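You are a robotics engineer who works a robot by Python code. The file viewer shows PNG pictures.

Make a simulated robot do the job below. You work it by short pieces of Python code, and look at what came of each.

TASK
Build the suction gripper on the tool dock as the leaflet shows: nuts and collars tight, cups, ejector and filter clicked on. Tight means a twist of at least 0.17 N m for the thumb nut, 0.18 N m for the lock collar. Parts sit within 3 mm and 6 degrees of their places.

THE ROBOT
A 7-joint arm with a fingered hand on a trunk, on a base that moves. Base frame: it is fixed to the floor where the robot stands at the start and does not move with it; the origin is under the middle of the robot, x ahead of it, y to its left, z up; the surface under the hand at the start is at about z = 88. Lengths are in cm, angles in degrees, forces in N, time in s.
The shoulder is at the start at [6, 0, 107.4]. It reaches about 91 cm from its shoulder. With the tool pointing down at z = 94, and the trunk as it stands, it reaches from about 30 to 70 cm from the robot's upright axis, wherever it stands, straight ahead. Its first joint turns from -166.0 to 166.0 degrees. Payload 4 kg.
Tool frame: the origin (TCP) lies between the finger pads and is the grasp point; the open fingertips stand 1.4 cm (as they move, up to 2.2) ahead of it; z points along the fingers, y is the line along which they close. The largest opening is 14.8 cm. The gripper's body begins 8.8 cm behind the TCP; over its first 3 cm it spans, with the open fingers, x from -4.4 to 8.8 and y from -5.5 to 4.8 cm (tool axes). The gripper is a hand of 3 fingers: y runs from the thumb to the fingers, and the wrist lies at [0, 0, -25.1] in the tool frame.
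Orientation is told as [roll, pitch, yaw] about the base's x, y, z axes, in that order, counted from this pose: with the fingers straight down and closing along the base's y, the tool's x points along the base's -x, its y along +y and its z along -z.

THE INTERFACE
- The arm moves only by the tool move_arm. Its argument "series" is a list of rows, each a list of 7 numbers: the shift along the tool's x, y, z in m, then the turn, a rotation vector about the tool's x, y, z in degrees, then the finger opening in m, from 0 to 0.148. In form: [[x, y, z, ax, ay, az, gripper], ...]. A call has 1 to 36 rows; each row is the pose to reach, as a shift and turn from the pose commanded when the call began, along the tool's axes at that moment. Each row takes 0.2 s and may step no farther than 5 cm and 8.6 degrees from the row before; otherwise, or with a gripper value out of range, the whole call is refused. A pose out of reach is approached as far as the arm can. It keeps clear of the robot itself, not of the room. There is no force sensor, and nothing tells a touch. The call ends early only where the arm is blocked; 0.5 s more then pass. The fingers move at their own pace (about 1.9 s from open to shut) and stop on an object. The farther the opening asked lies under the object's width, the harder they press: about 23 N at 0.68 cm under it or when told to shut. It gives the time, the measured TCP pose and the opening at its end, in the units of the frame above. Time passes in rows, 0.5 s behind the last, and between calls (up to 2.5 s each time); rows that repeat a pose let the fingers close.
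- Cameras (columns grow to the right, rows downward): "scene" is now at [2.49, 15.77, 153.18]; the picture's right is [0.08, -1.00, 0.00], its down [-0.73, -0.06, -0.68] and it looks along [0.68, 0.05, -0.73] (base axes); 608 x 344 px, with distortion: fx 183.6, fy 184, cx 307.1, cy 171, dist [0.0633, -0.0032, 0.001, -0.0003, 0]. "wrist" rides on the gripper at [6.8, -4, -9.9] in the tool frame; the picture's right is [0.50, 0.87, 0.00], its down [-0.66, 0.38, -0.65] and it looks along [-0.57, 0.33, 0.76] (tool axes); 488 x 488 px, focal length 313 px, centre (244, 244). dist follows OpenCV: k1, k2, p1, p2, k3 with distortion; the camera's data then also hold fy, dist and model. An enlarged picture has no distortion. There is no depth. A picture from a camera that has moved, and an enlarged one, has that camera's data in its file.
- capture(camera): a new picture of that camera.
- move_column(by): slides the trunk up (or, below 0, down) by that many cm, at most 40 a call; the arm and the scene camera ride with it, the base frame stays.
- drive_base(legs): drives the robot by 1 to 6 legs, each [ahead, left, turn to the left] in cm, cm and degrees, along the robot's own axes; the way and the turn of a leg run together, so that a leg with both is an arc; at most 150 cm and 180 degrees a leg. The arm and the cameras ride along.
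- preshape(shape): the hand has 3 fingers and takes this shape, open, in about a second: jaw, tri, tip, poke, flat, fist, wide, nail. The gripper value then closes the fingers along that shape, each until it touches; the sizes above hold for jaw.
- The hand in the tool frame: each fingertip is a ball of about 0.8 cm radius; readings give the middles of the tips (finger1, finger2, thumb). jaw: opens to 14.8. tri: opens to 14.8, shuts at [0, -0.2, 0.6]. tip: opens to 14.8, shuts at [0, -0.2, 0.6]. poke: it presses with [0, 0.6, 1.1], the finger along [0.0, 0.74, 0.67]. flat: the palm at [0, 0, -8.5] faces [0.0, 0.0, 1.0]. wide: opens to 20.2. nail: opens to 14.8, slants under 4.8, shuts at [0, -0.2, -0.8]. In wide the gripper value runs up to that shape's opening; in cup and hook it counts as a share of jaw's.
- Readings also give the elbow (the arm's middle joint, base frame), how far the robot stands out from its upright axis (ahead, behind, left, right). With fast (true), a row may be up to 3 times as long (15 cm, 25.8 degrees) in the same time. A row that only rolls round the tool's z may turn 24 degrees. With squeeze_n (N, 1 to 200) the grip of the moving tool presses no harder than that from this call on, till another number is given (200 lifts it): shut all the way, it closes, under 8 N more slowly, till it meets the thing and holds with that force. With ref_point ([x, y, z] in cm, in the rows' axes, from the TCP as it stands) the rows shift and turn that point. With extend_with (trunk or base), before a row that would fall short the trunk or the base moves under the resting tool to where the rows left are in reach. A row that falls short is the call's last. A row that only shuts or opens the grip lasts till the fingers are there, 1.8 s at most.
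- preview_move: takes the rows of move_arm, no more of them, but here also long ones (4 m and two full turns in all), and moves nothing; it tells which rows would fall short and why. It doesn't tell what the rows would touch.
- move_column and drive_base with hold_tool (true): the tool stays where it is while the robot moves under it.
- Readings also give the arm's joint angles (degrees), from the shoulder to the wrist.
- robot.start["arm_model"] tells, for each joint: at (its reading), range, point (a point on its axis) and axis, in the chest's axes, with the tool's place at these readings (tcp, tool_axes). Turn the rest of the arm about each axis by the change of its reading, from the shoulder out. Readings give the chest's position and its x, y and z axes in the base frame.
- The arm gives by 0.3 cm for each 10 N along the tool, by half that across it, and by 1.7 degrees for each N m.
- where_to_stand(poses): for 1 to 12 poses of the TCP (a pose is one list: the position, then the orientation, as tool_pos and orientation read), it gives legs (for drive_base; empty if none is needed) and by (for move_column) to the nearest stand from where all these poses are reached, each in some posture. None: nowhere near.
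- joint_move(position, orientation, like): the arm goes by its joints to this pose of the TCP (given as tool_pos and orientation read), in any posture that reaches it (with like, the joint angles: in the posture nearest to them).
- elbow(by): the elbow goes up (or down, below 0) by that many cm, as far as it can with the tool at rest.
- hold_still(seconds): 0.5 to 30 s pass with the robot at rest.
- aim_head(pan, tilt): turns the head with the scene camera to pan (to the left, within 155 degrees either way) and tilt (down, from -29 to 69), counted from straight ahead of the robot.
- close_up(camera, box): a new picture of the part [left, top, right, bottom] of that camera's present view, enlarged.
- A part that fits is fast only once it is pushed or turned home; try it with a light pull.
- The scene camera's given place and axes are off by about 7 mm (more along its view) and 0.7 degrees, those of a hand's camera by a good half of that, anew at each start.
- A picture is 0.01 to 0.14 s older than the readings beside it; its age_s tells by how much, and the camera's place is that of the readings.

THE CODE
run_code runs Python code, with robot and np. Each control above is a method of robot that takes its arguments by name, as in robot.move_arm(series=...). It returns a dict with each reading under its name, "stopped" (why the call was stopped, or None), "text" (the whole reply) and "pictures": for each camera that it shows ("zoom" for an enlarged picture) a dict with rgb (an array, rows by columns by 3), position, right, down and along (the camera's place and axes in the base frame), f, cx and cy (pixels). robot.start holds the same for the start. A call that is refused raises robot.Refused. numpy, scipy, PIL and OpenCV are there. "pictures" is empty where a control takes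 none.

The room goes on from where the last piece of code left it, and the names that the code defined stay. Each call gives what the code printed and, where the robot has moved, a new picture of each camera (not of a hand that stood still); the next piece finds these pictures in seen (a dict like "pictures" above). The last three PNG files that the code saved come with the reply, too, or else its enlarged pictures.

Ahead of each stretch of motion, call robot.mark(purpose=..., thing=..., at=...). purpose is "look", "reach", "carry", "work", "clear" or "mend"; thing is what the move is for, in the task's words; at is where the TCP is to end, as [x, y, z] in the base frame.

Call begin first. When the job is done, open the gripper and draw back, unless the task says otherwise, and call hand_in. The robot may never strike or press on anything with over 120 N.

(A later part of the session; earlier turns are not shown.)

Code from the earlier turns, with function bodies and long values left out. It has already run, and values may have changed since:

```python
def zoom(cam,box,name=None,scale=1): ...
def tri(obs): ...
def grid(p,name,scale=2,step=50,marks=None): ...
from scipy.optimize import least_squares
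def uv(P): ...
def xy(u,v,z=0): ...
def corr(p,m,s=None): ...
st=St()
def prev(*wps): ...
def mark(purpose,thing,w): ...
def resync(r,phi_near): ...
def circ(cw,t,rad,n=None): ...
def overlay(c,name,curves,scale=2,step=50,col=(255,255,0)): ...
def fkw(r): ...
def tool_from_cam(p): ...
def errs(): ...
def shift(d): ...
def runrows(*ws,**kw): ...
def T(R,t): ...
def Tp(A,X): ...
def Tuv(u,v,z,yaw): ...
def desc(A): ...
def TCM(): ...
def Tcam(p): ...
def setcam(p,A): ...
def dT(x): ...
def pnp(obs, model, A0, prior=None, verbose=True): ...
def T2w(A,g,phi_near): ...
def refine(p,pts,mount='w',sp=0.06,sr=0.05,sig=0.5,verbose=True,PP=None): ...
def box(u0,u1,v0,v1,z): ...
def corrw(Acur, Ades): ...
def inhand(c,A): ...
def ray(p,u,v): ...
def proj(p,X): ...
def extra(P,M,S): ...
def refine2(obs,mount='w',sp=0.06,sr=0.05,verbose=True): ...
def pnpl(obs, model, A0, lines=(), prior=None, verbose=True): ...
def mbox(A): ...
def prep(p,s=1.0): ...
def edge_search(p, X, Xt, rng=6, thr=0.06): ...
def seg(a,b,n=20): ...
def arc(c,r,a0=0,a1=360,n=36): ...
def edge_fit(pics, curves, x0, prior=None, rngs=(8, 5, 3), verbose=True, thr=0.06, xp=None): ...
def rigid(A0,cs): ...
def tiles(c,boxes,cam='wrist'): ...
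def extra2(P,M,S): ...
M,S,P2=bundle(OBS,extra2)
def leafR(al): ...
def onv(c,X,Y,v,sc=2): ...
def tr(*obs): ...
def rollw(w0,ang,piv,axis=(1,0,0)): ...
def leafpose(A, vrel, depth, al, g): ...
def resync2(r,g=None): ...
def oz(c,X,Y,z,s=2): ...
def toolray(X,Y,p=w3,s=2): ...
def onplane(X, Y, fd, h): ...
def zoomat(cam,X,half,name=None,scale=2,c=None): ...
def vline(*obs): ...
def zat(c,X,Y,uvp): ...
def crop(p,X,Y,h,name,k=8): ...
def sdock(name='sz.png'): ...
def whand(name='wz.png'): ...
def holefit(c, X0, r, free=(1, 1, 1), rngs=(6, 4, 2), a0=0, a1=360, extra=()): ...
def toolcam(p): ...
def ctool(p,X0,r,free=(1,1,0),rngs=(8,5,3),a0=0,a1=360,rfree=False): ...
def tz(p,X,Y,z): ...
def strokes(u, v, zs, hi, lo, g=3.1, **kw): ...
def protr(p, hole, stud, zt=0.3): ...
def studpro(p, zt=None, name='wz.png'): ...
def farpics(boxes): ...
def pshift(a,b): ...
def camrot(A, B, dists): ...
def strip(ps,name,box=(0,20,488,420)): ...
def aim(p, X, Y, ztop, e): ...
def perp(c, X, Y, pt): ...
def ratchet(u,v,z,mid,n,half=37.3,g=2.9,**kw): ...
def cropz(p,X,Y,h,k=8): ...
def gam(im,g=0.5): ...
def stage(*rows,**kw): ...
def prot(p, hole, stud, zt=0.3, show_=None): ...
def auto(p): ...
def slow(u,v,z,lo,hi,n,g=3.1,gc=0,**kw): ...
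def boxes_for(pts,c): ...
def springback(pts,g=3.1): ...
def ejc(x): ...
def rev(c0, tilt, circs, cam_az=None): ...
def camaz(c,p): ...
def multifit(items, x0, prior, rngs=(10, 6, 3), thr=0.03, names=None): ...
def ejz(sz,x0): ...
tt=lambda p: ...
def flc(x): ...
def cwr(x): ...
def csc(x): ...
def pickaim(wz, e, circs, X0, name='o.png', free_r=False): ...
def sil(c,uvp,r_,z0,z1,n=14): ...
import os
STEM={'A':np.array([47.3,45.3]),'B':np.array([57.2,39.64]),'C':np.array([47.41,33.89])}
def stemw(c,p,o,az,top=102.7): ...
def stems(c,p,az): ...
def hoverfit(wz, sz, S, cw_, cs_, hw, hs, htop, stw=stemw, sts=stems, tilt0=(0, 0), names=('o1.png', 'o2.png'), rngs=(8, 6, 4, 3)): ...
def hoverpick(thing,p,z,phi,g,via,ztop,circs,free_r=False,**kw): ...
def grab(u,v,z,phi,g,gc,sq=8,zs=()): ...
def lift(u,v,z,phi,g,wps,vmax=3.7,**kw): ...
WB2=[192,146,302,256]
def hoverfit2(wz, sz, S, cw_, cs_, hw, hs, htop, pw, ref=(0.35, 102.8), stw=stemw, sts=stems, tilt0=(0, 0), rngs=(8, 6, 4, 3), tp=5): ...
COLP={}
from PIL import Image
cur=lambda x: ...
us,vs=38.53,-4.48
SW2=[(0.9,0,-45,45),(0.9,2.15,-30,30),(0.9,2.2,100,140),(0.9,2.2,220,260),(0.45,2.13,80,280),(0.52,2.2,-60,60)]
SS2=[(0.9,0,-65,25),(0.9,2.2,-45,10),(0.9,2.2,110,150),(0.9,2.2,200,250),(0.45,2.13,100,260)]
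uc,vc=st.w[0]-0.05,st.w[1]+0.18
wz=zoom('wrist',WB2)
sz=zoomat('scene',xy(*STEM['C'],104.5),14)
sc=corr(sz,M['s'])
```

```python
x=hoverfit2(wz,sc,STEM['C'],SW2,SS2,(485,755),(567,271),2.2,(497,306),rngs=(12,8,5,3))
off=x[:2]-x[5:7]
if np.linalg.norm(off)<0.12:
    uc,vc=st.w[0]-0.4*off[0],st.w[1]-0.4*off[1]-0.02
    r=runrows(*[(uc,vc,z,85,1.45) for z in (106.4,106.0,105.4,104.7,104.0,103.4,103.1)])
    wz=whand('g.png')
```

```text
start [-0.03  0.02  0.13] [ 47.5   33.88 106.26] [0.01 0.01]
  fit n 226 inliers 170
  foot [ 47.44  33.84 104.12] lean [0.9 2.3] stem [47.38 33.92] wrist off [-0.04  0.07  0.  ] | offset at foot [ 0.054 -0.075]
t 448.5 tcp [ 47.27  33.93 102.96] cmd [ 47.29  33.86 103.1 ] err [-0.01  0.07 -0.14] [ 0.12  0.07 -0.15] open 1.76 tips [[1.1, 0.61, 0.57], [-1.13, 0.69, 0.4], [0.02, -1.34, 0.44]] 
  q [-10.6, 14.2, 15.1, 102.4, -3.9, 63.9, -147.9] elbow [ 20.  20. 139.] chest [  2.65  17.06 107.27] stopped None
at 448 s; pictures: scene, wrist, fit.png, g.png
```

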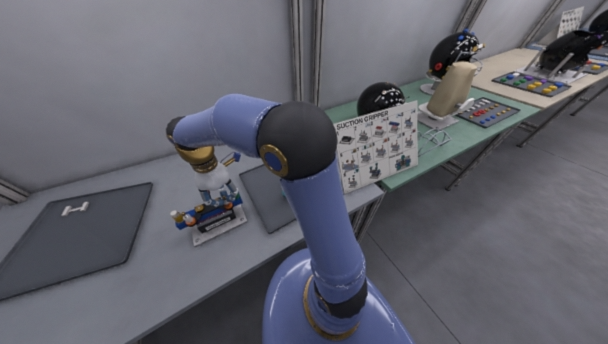

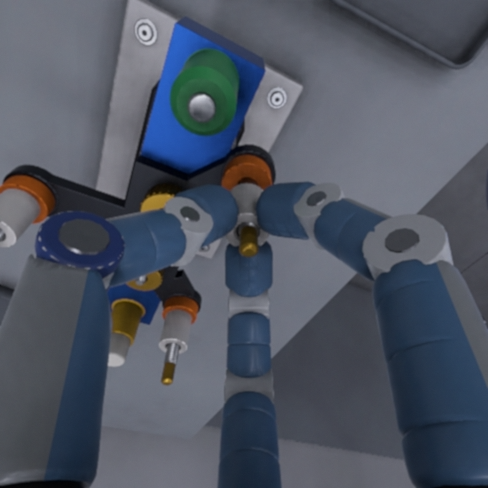

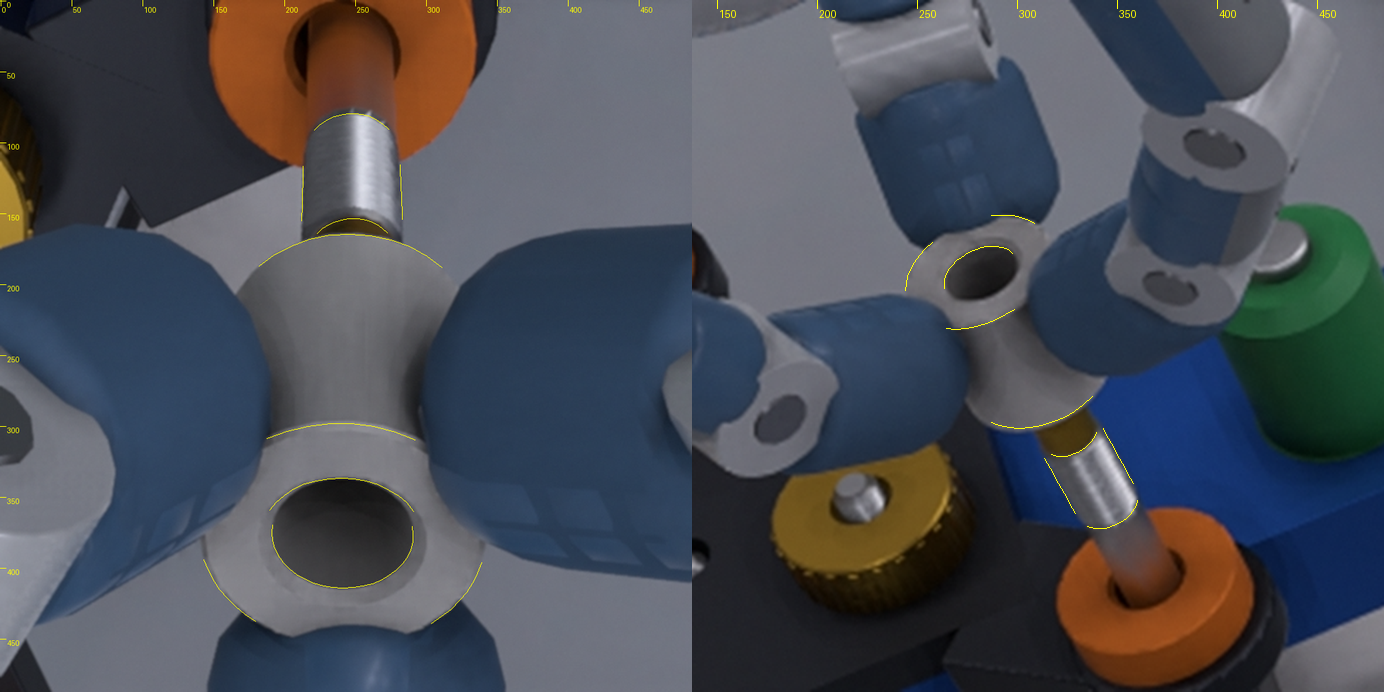

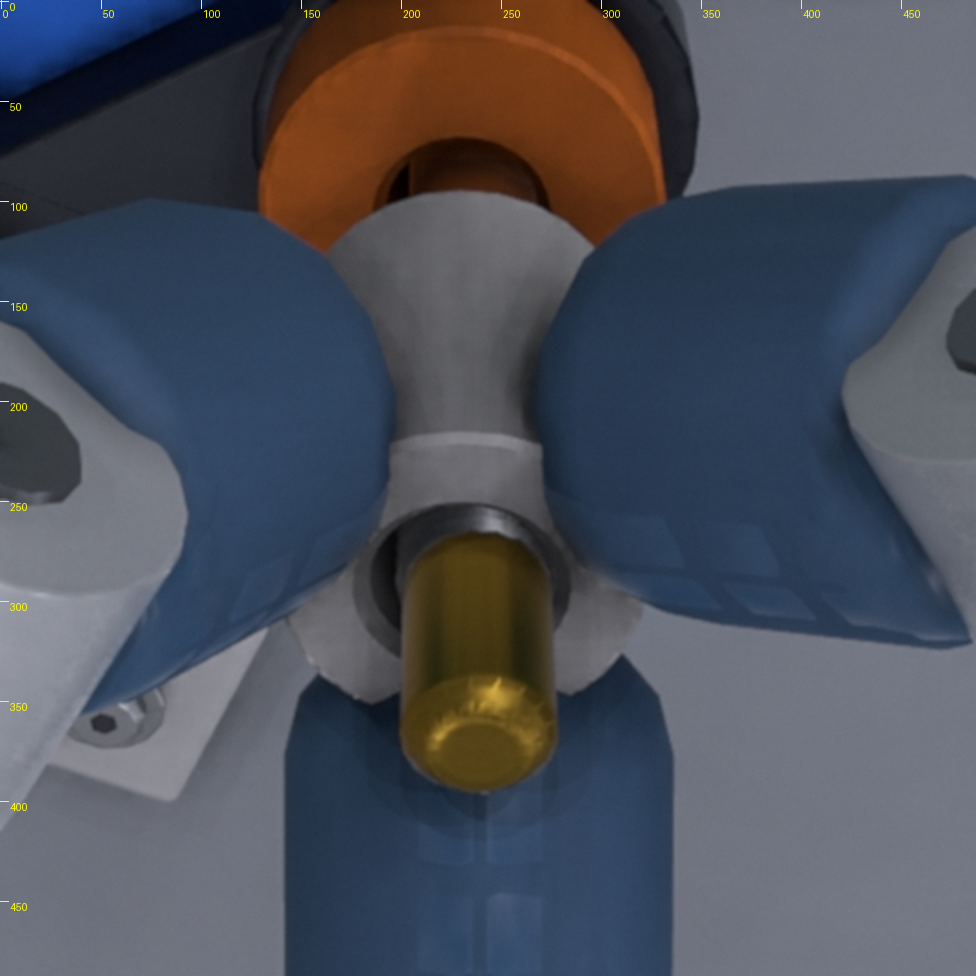

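```python
mark('clear','sleeve',(uc,vc,106.3))
r=runrows((uc,vc,102.9,85,2.8),quiet=True)
COL=[(1.4,0,-60,60),(1.38,0.9,90,270),(0.43,0.83,100,260),(0.5,0.9,-70,70)]
P=(COLP['1'][0]+.05,COLP['1'][1]-0.05)
wz,e=hoverpick('lock collar',P,92.4,55,3.7,[(uc,vc,105.2,85,2.9),(46.8,31,106.6,82,3.2),(43.5,16,103,68,3.6),(41.1,6.3,97.5,56,3.7)],89.6,COL)
sdock('s.png')
print(pickaim(wz,e,COL,P,free_r=True))
```

```text
t 452.1 tcp [40.84  5.22 92.23] cmd [40.78  5.15 92.4 ] err [ 0.06  0.07 -0.17] [ 0.28 -0.   -0.15] open 3.58 tips [[2.17, 1.25, 0.55], [-2.13, 1.23, 0.61], [0.03, -2.67, 0.58]] 
  q [15.8, 11.9, -5.0, 127.5, 1.9, 40.8, -167.1] elbow [ 19.  14. 139.] chest [  2.66  17.07 107.27] stopped None
   tool [ 0.06  0.07 -0.17  0.28  0.05 -0.15]
   cam [-0.02 -0.04 -0.08  0.33  0.05 -0.08]
   fk [ 0.02  0.02 -0.16  0.24  0.07 -0.09]
  fit n 74 inliers 68
  part [40.913  5.172  0.99   1.017]
  in tool [-0.13 -0.1   2.67] move [0.19 0.03]
(np.float64(40.975245015039704), np.float64(5.179737239143713))
at 452 s; pictures: scene, wrist, wf.png, s.png, o.png
```

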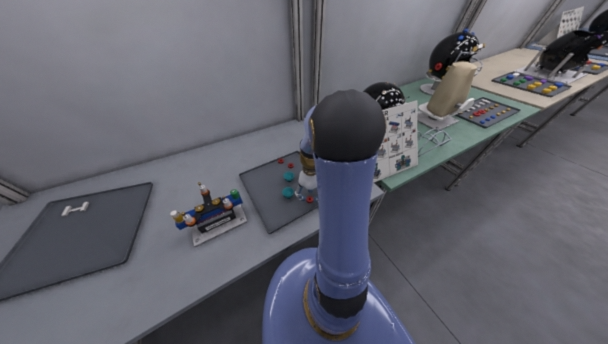

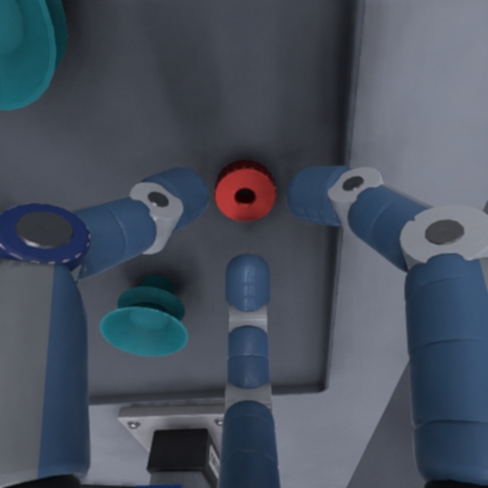

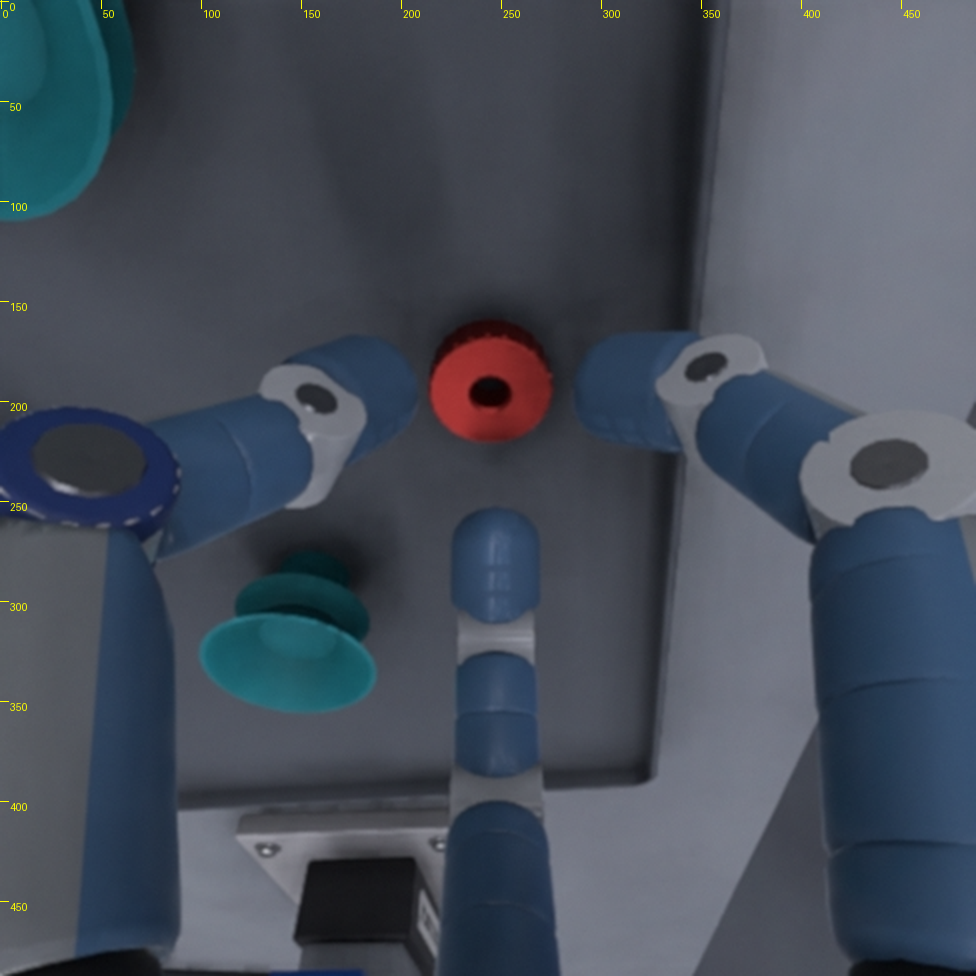

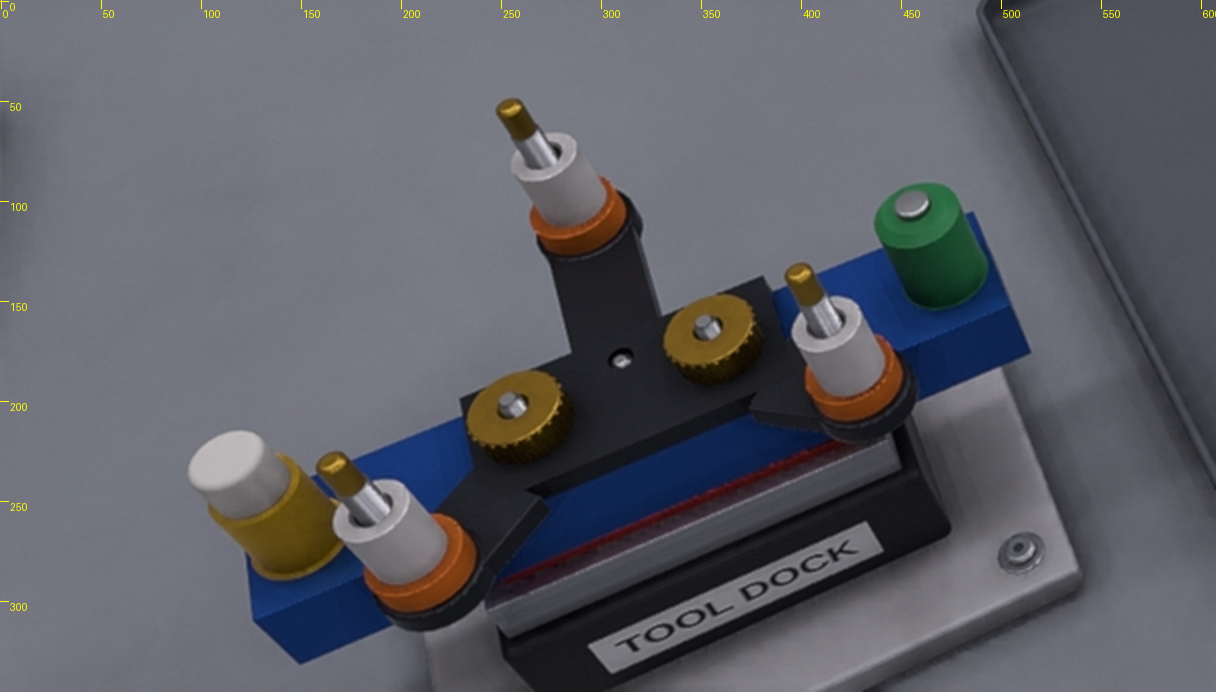

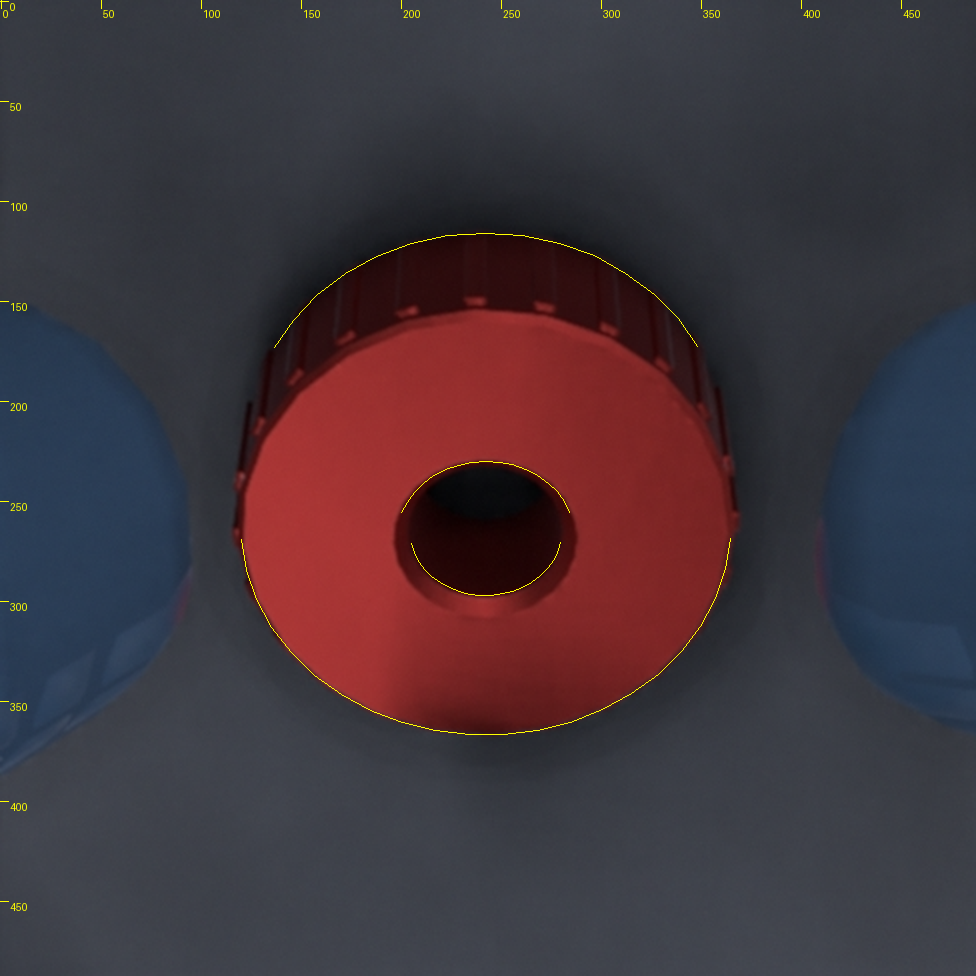

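```python
us,vs=40.95,5.18
mark('reach','lock collar',(us,vs,89.85))
wz=grab(us,vs,89.85,55,3.7,2.3,8)
```

```text
t 453.1 tcp [40.99  5.23 89.96] cmd [40.95  5.18 89.85] err [0.04 0.05 0.11] [ 0.35 -0.07 -0.15] open 3.66 tips [[2.17, 1.25, 0.55], [-2.38, 1.26, 0.55], [0.03, -2.67, 0.58]] 
  q [12.9, 15.2, -8.2, 128.5, 4.2, 36.6, -169.1] elbow [ 21.  14. 139.] chest [  2.7   17.11 107.29] stopped None
t 453.8 tcp [40.99  5.2  89.95] cmd [40.95  5.18 89.85] err [0.04 0.02 0.1 ] [ 0.21 -0.07 -0.15] open 2.74 tips [[1.82, 1.04, 0.62], [-1.8, 1.11, 0.54], [0.07, -2.22, 0.63]] 
  q [12.8, 15.2, -8.3, 128.6, 4.0, 36.4, -168.9] elbow [ 21.  14. 139.] chest [  2.69  17.1  107.28] stopped None
at 454 s; pictures: scene, wrist, g.png
```

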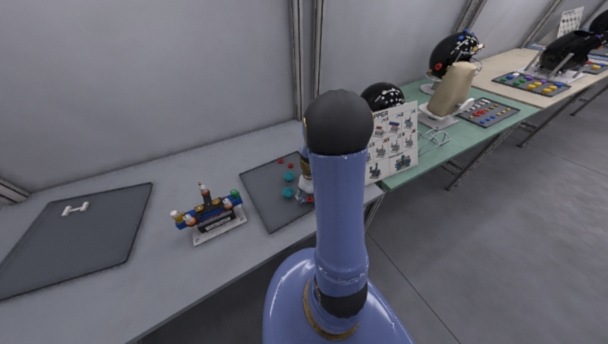

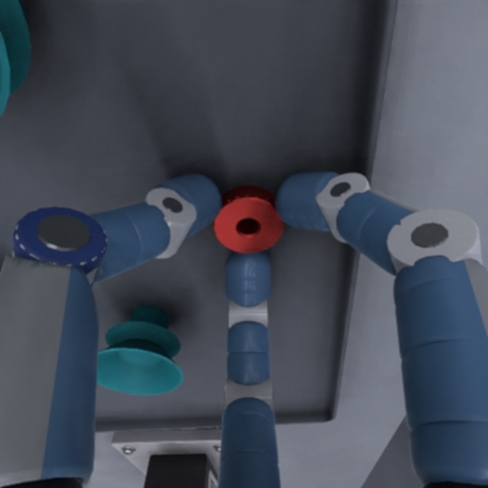

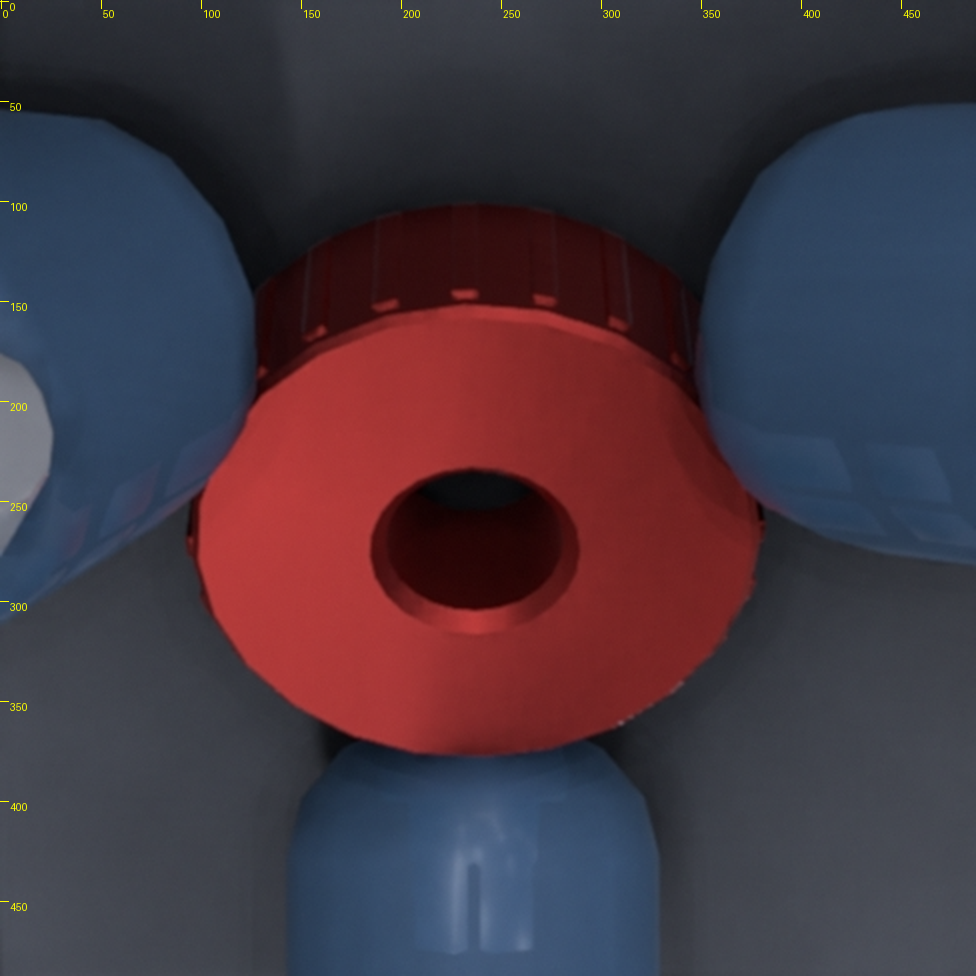

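```python
uc,vc=47.32,33.80
mark('carry','lock collar',(uc,vc,105.8))
r=lift(us,vs,89.85,55,2.3,[(41.2,7,98.5,58,2.3),(43.5,18,104.5,75,2.3),(46.6,30,106.9,94,2.3),(uc,vc,105.8,100,2.3)],vmax=3.7)
e=errs(); wz=zoom('wrist',WB2); grid(wz,'w.png',2); sz=zoomat('scene',xy(*STEM['C'],104.2),14,name='s.png'); sc=corr(sz,M['s'])
```

```text
t 457.4 tcp [ 47.33  33.82 105.75] cmd [ 47.32  33.8  105.8 ] err [ 0.01  0.02 -0.05] [ 0.4  -0.    0.05] open 2.81 tips [[1.56, 1.09, 0.46], [-1.73, 0.92, 0.48], [-0.03, -1.95, 0.53]] 
  q [-11.4, 12.7, 14.0, 99.2, -3.0, 68.4, -164.0] elbow [ 19.  20. 140.] chest [  2.7   17.1  107.28] stopped None
   tool [ 0.01  0.02 -0.05  0.39  0.07  0.05]
   cam [ 0.04  0.17  0.06  0.37 -0.01  0.08]
   fk [0.13 0.11 0.02 0.26 0.03 0.11]
at 457 s; pictures: scene, wrist, w.png, s.png
```

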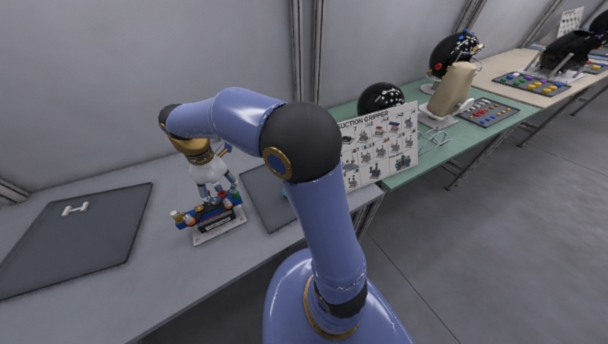

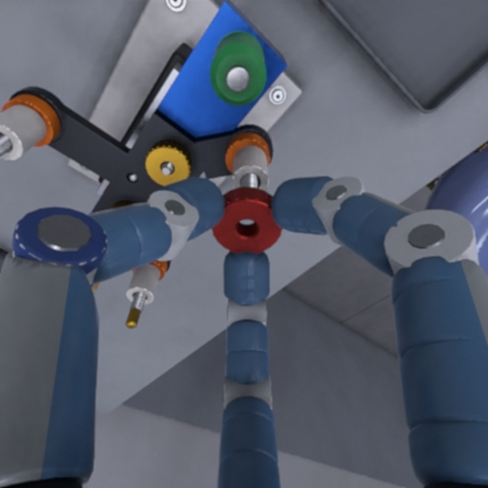

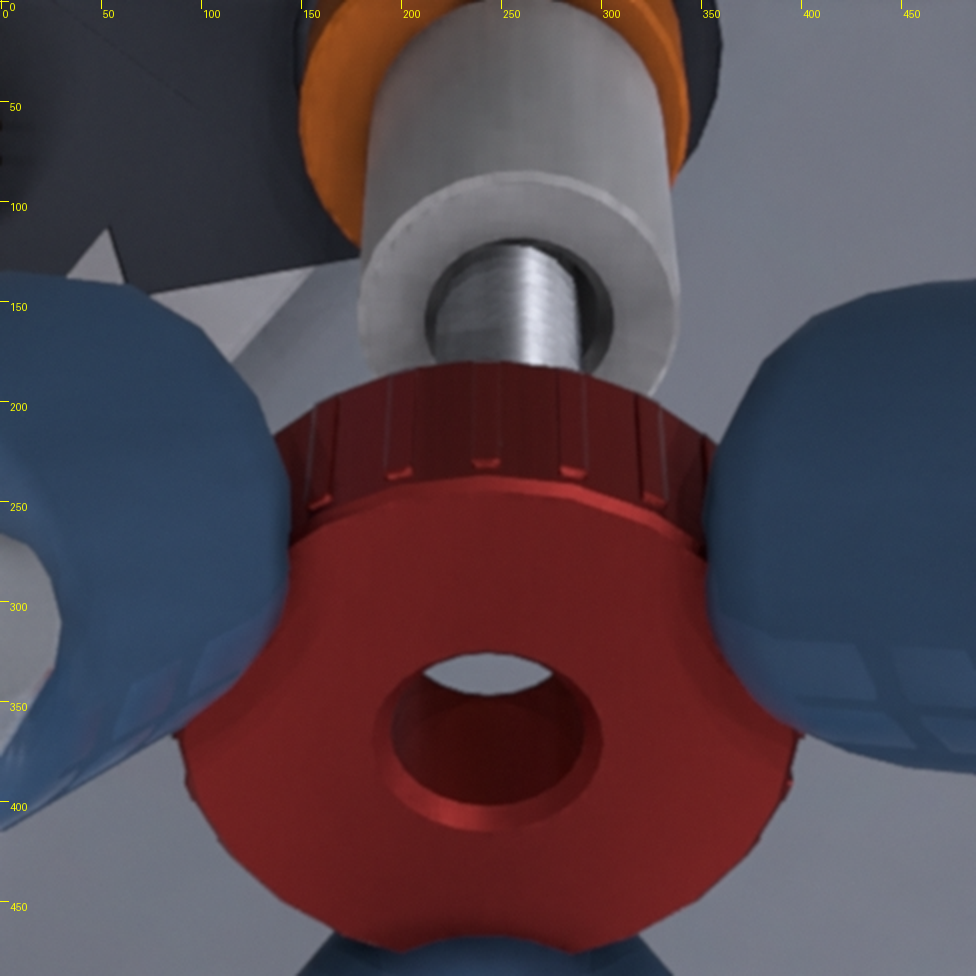

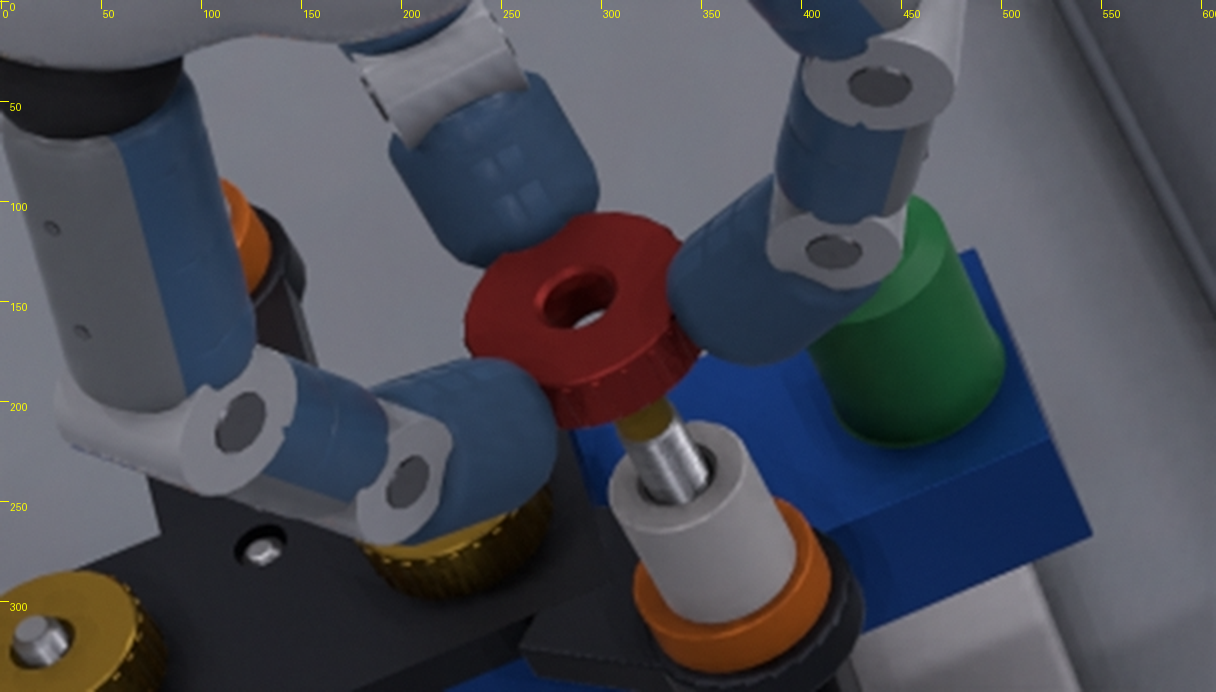

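```python
CW=[(1.4,0,-40,40),(1.34,0.9,-30,30),(1.38,0.9,95,150),(1.38,0.9,210,265),(0.43,0.83,90,270),(0.5,0.9,-60,60),(0.43,0.07,140,220)]
CSC=[(1.4,0,-20,35),(1.35,0.9,-25,25),(1.38,0.9,125,170),(1.38,0.9,225,290),(0.43,0.83,120,240)]
def colfit(wz,sz,S,hw,hs,pw,cw_=CW,cs_=CSC,htop=0.9,rngs=(12,8,5,3),tp=5,zs=(101.6,102.2),slv=(-75,75)):
    # pw: the nearest point of the sleeve's top edge in the wrist picture
    cw=corr(wz,M['w']); aw=camaz(cw,S); as_=camaz(sz,S); a=np.radians(aw)
    P0=np.array([S[0]+.9*np.cos(a),S[1]+.9*np.sin(a),101.37])
    o=least_squares(lambda o:np.r_[np.ravel(proj(cw,xy(*(P0+o))))-(np.array(pw)/2-.5),(o-[-0.05,0.1,0.1])/.1],np.zeros(3)).x
    cw2=dict(cw); cw2['position']=cw['position']-xy(*o)
    X,er=tri([(cw2,hw[0]/2-.5,hw[1]/2-.5),(sz,hs[0]/2-.5,hs[1]/2-.5)]); X=uv(X); print('  start',o.round(2),X.round(2),np.round(er,2))
    cwr=lambda x:rev(x[:3]+x[7:10],x[3:5],cw_,aw)+(sil(cw,x[5:7]+x[7:9],0.4,zs[0]+x[9],zs[1]+x[9],10) if zs else [])+rev(np.r_[x[5:7]+x[10:12],x[12]]+x[7:10],(0,0),[(0.9,-0.03,*slv),(0.52,0,-80,80),(0.9,-2.2,-50,50)],aw)
    csc=lambda x:rev(x[:3],x[3:5],cs_,as_)+sil(sz,x[5:7],0.4,101.7,102.6,10)+rev([x[5],x[6],102.8],(0,0),[(0.35,0,-60,60)],as_)+rev(np.r_[x[5:7]+x[10:12],x[12]],(0,0),[(0.9,-0.03,-110,110),(0.52,0,-80,80),(0.9,-2.2,-70,70)],as_)
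    x0=np.r_[X[:2],X[2]-htop,0,0,S,o,0,0,101.4]
    x=multifit([(cw,cwr),(sz,csc)],x0,[1,1,1,tp,tp,.1,.1,.15,.15,.15,.05,.05,.1],rngs=rngs,names=['o1.png','o2.png'])
    print('  foot',x[:3].round(2),'lean',x[3:5].round(1),'stem',x[5:7].round(2),'wrist off',x[7:10].round(2),'sleeve',x[10:].round(2),'| offset at foot',(x[:2]-x[5:7]).round(3))
    a=Image.open('o1.png').resize((692,692),Image.LANCZOS); b=Image.open('o2.png'); pc=(np.ravel(proj(sz,xy(S[0],S[1],x[2])))+.5)*2
    l=int(np.clip(pc[0]-346,0,b.size[0]-692)); b=b.crop((l,0,l+692,692))
    Image.fromarray(np.hstack([np.asarray(a),np.asarray(b)])).save('fit.png'); os.remove('o1.png'); os.remove('o2.png')
    return x
x=colfit(wz,sc,STEM['C'],(488,742),(575,296),(520,171))
```

```text
start [-0.27  0.2   0.21] [ 47.62  33.94 105.33] [0.03 0.03]
  fit n 286 inliers 211
  foot [ 47.52  33.92 104.53] lean [-2.   0.8] stem [47.4  33.91] wrist off [-0.09  0.11  0.22] sleeve [ -0.1   -0.01 101.59] | offset at foot [0.121 0.007]
at 457 s; pictures: fit.png
```

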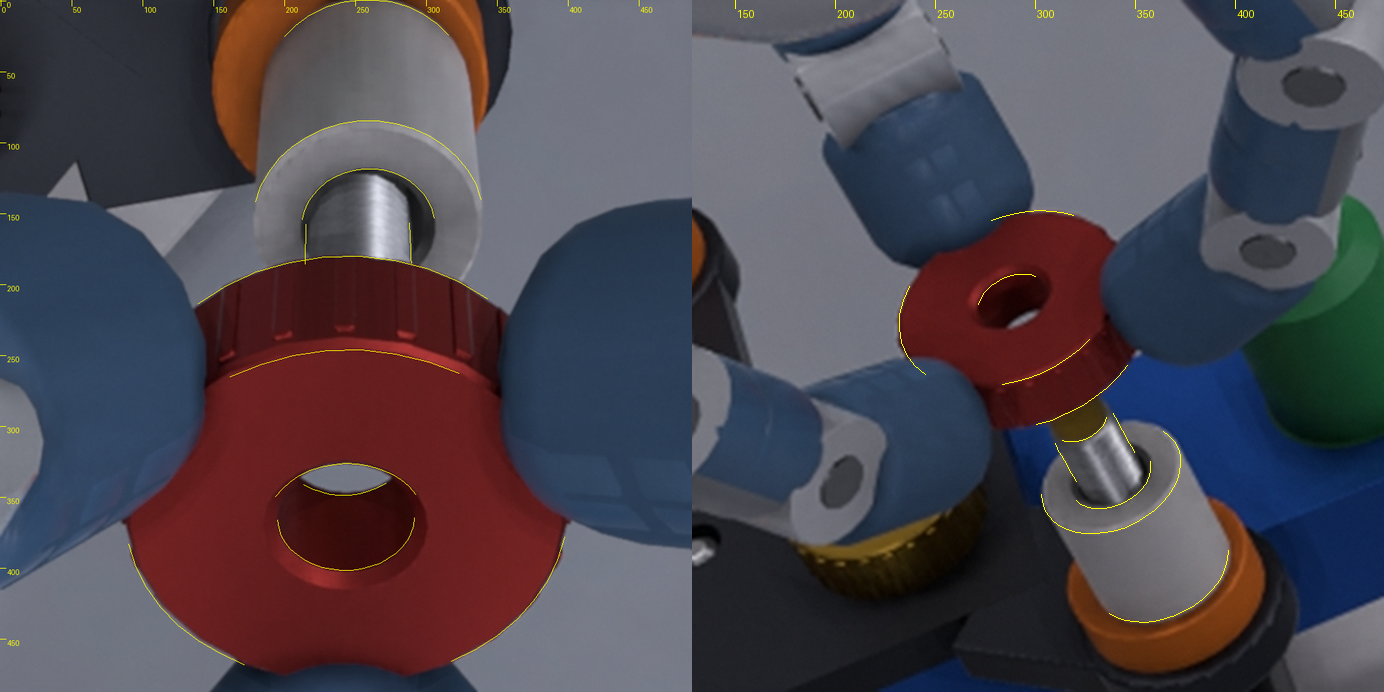

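```python
uc,vc=47.32-0.09,33.80
r=runrows(*[(uc,vc,z,100,2.3) for z in (105.5,105.15,104.8,104.4,104.0)])
e=errs(); wz=whand('g.png'); sz=zoomat('scene',xy(*STEM['C'],103.2),14,name='s.png')
```

```text
t 458.7 tcp [ 47.29  33.95 103.95] cmd [ 47.23  33.8  104.  ] err [ 0.06  0.15 -0.05] [ 0.4  -0.   -0.05] open 2.77 tips [[1.56, 1.09, 0.46], [-1.78, 1.02, 0.53], [-0.03, -1.95, 0.53]] 
  q [-11.4, 13.4, 14.1, 101.6, -3.2, 65.4, -163.6] elbow [ 20.  20. 139.] chest [  2.71  17.1  107.28] stopped None
   tool [ 0.06  0.15 -0.05  0.39  0.07 -0.05]
   cam [0.09 0.21 0.29 0.34 0.14 0.07]
   fk [0.05 0.13 0.01 0.3  0.12 0.  ]
at 459 s; pictures: scene, wrist, g.png, s.png
```

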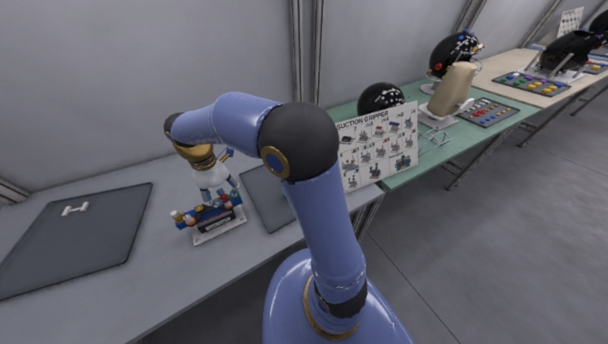

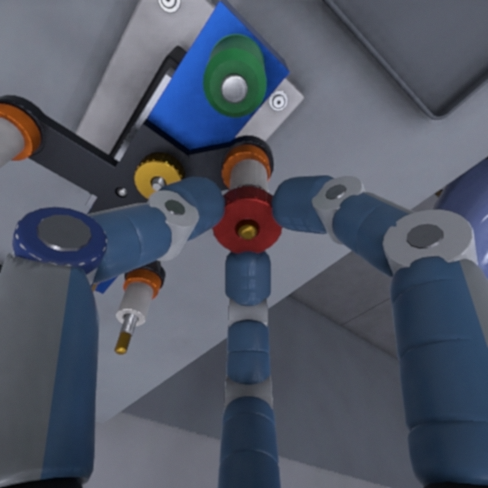

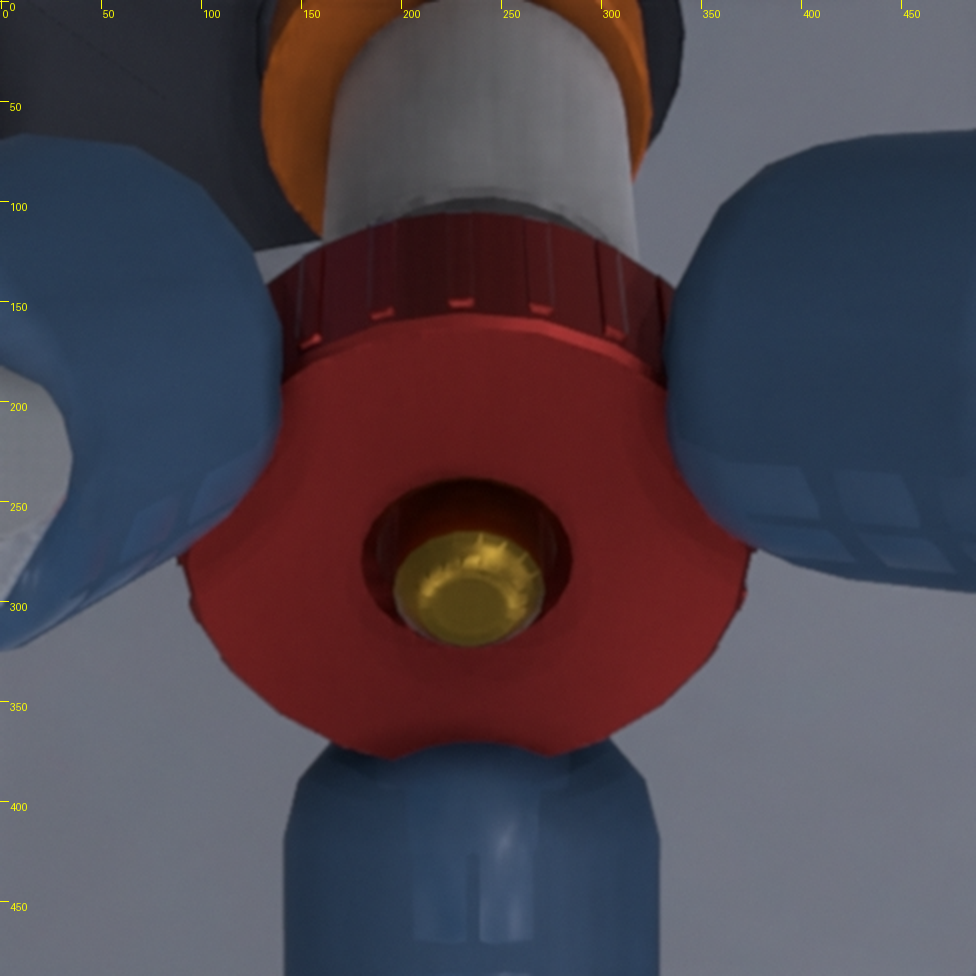

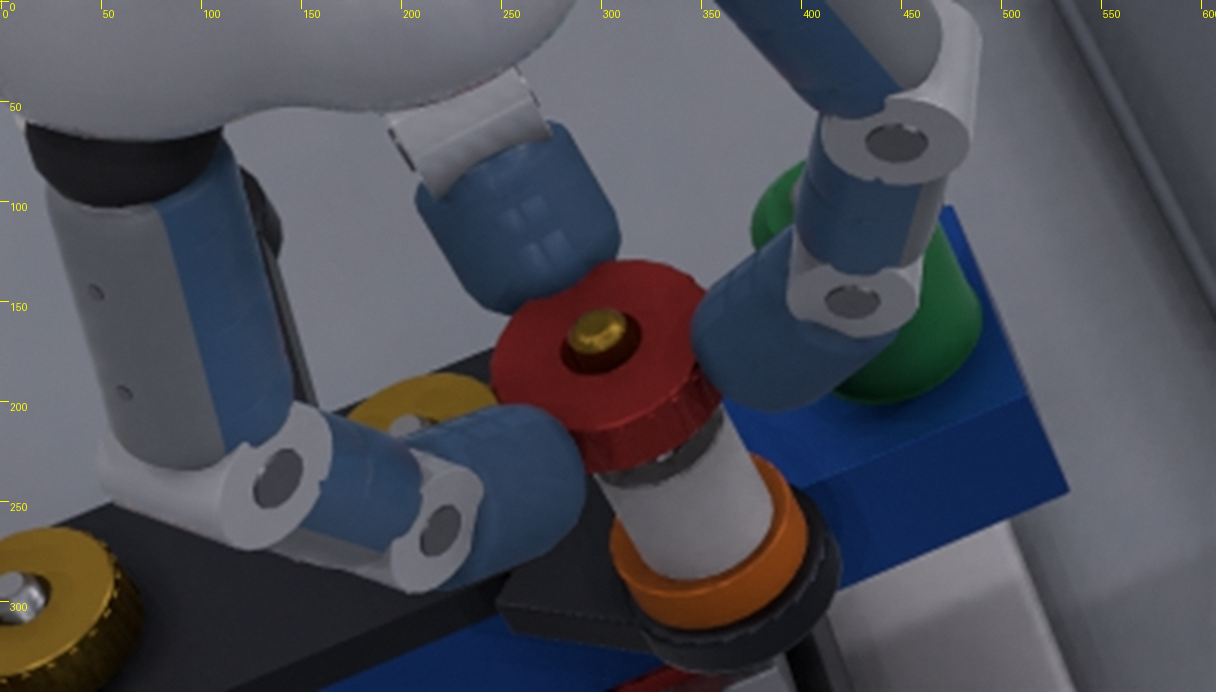

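```python
seq=[]; stage((uc,vc,103.7,100,2.3),(uc,vc,103.4,100,2.3))
grid(seq[-1][0],'g.png',2); sz=zoomat('scene',xy(*STEM['C'],103.2),14,name='s.png')
```

```text
phi 100.0 err [-0.06  0.21 -0.04] yaw -0.05 open 2.74 tips [[1.62, 0.94, 0.55], [-1.68, 0.91, 0.48], [-0.03, -1.95, 0.53]] q [-11.4, 13.7, 14.1, 102.4, -3.3, 64.2, -163.5]
at 459 s; pictures: scene, wrist, g.png, s.png
```

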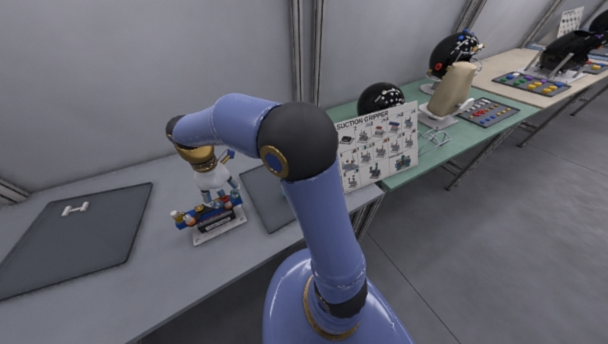

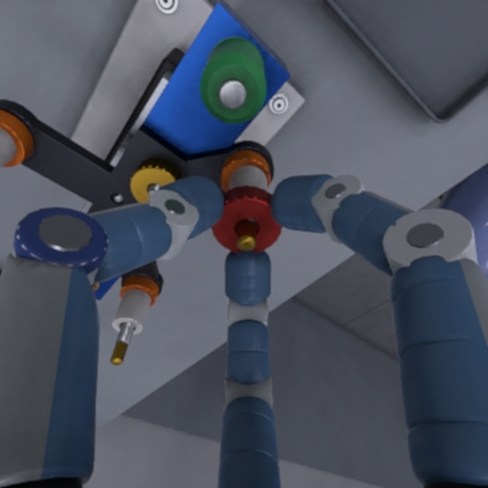

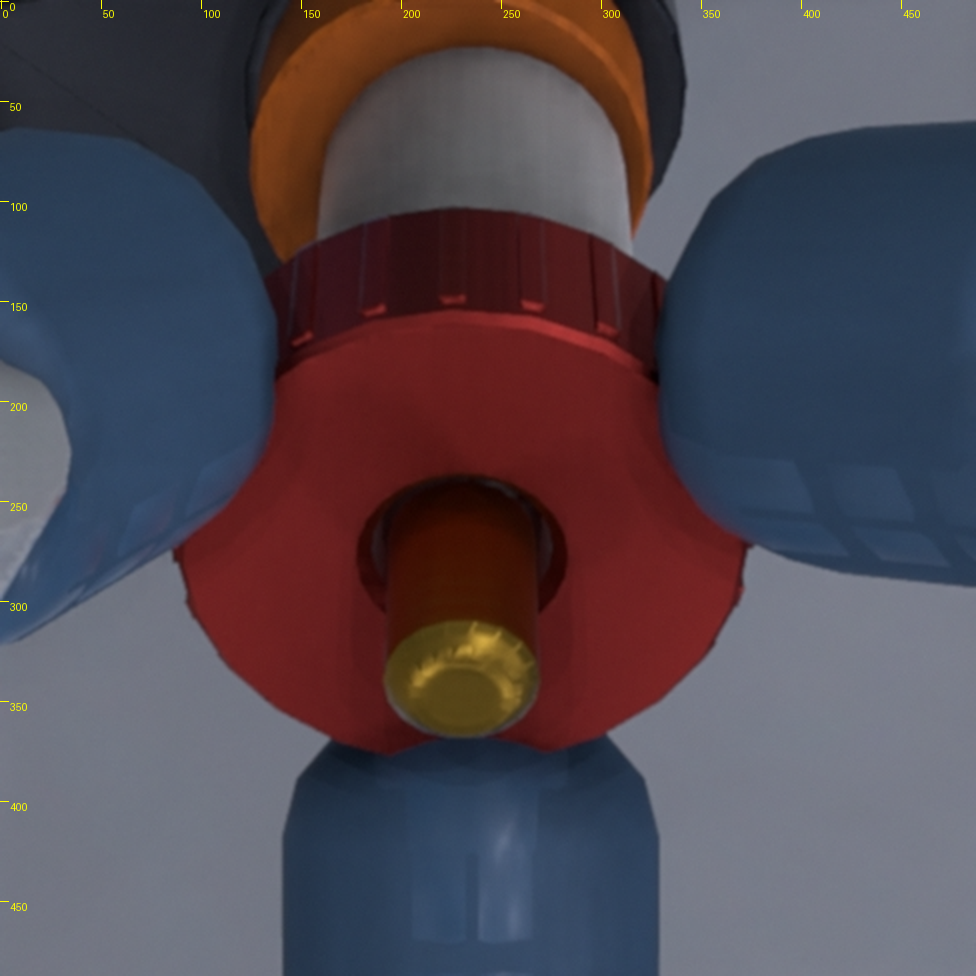

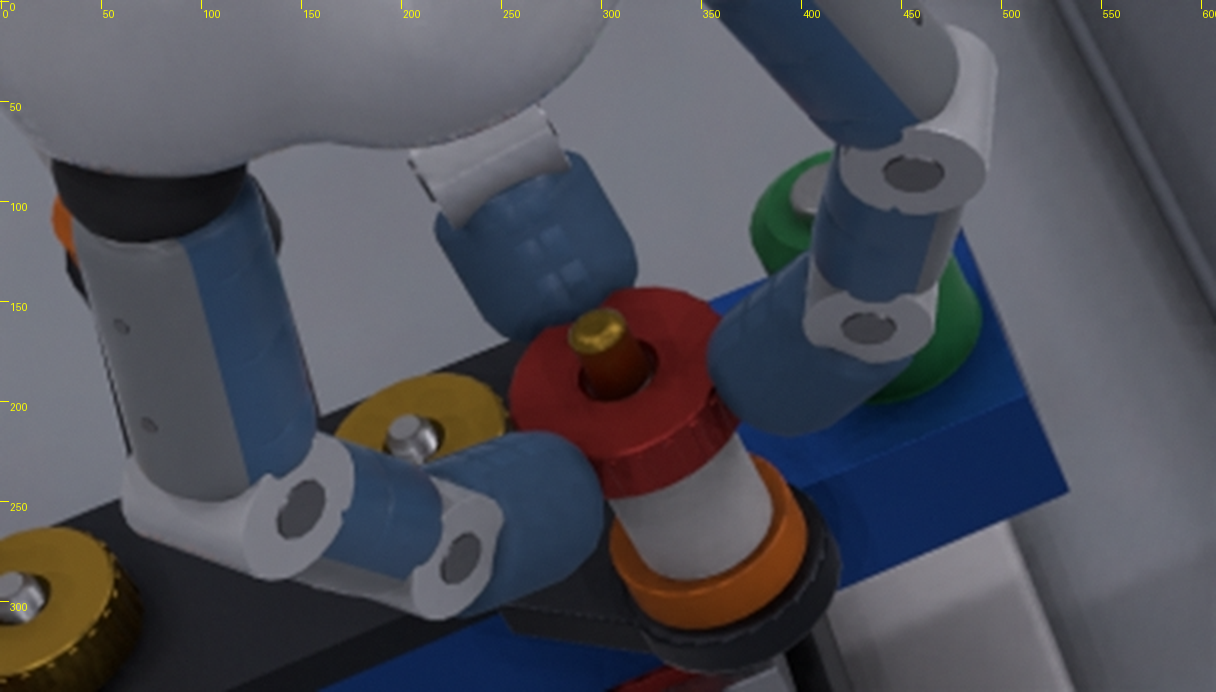

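```python
stage((uc+0.03,vc-0.03,103.2,100,2.3),(uc+0.03,vc-0.03,103.0,100,2.3))
grid(seq[-1][0],'g.png',2); sz=zoomat('scene',xy(*STEM['C'],103.2),14,name='s.png')
```

```text
phi 100.0 err [0.04 0.15 0.26] yaw 0.05 open 2.74 tips [[1.62, 0.94, 0.55], [-1.74, 0.91, 0.52], [-0.03, -1.95, 0.53]] q [-11.4, 13.9, 14.1, 102.5, -3.4, 63.9, -163.5]
at 460 s; pictures: scene, wrist, g.png, s.png
```

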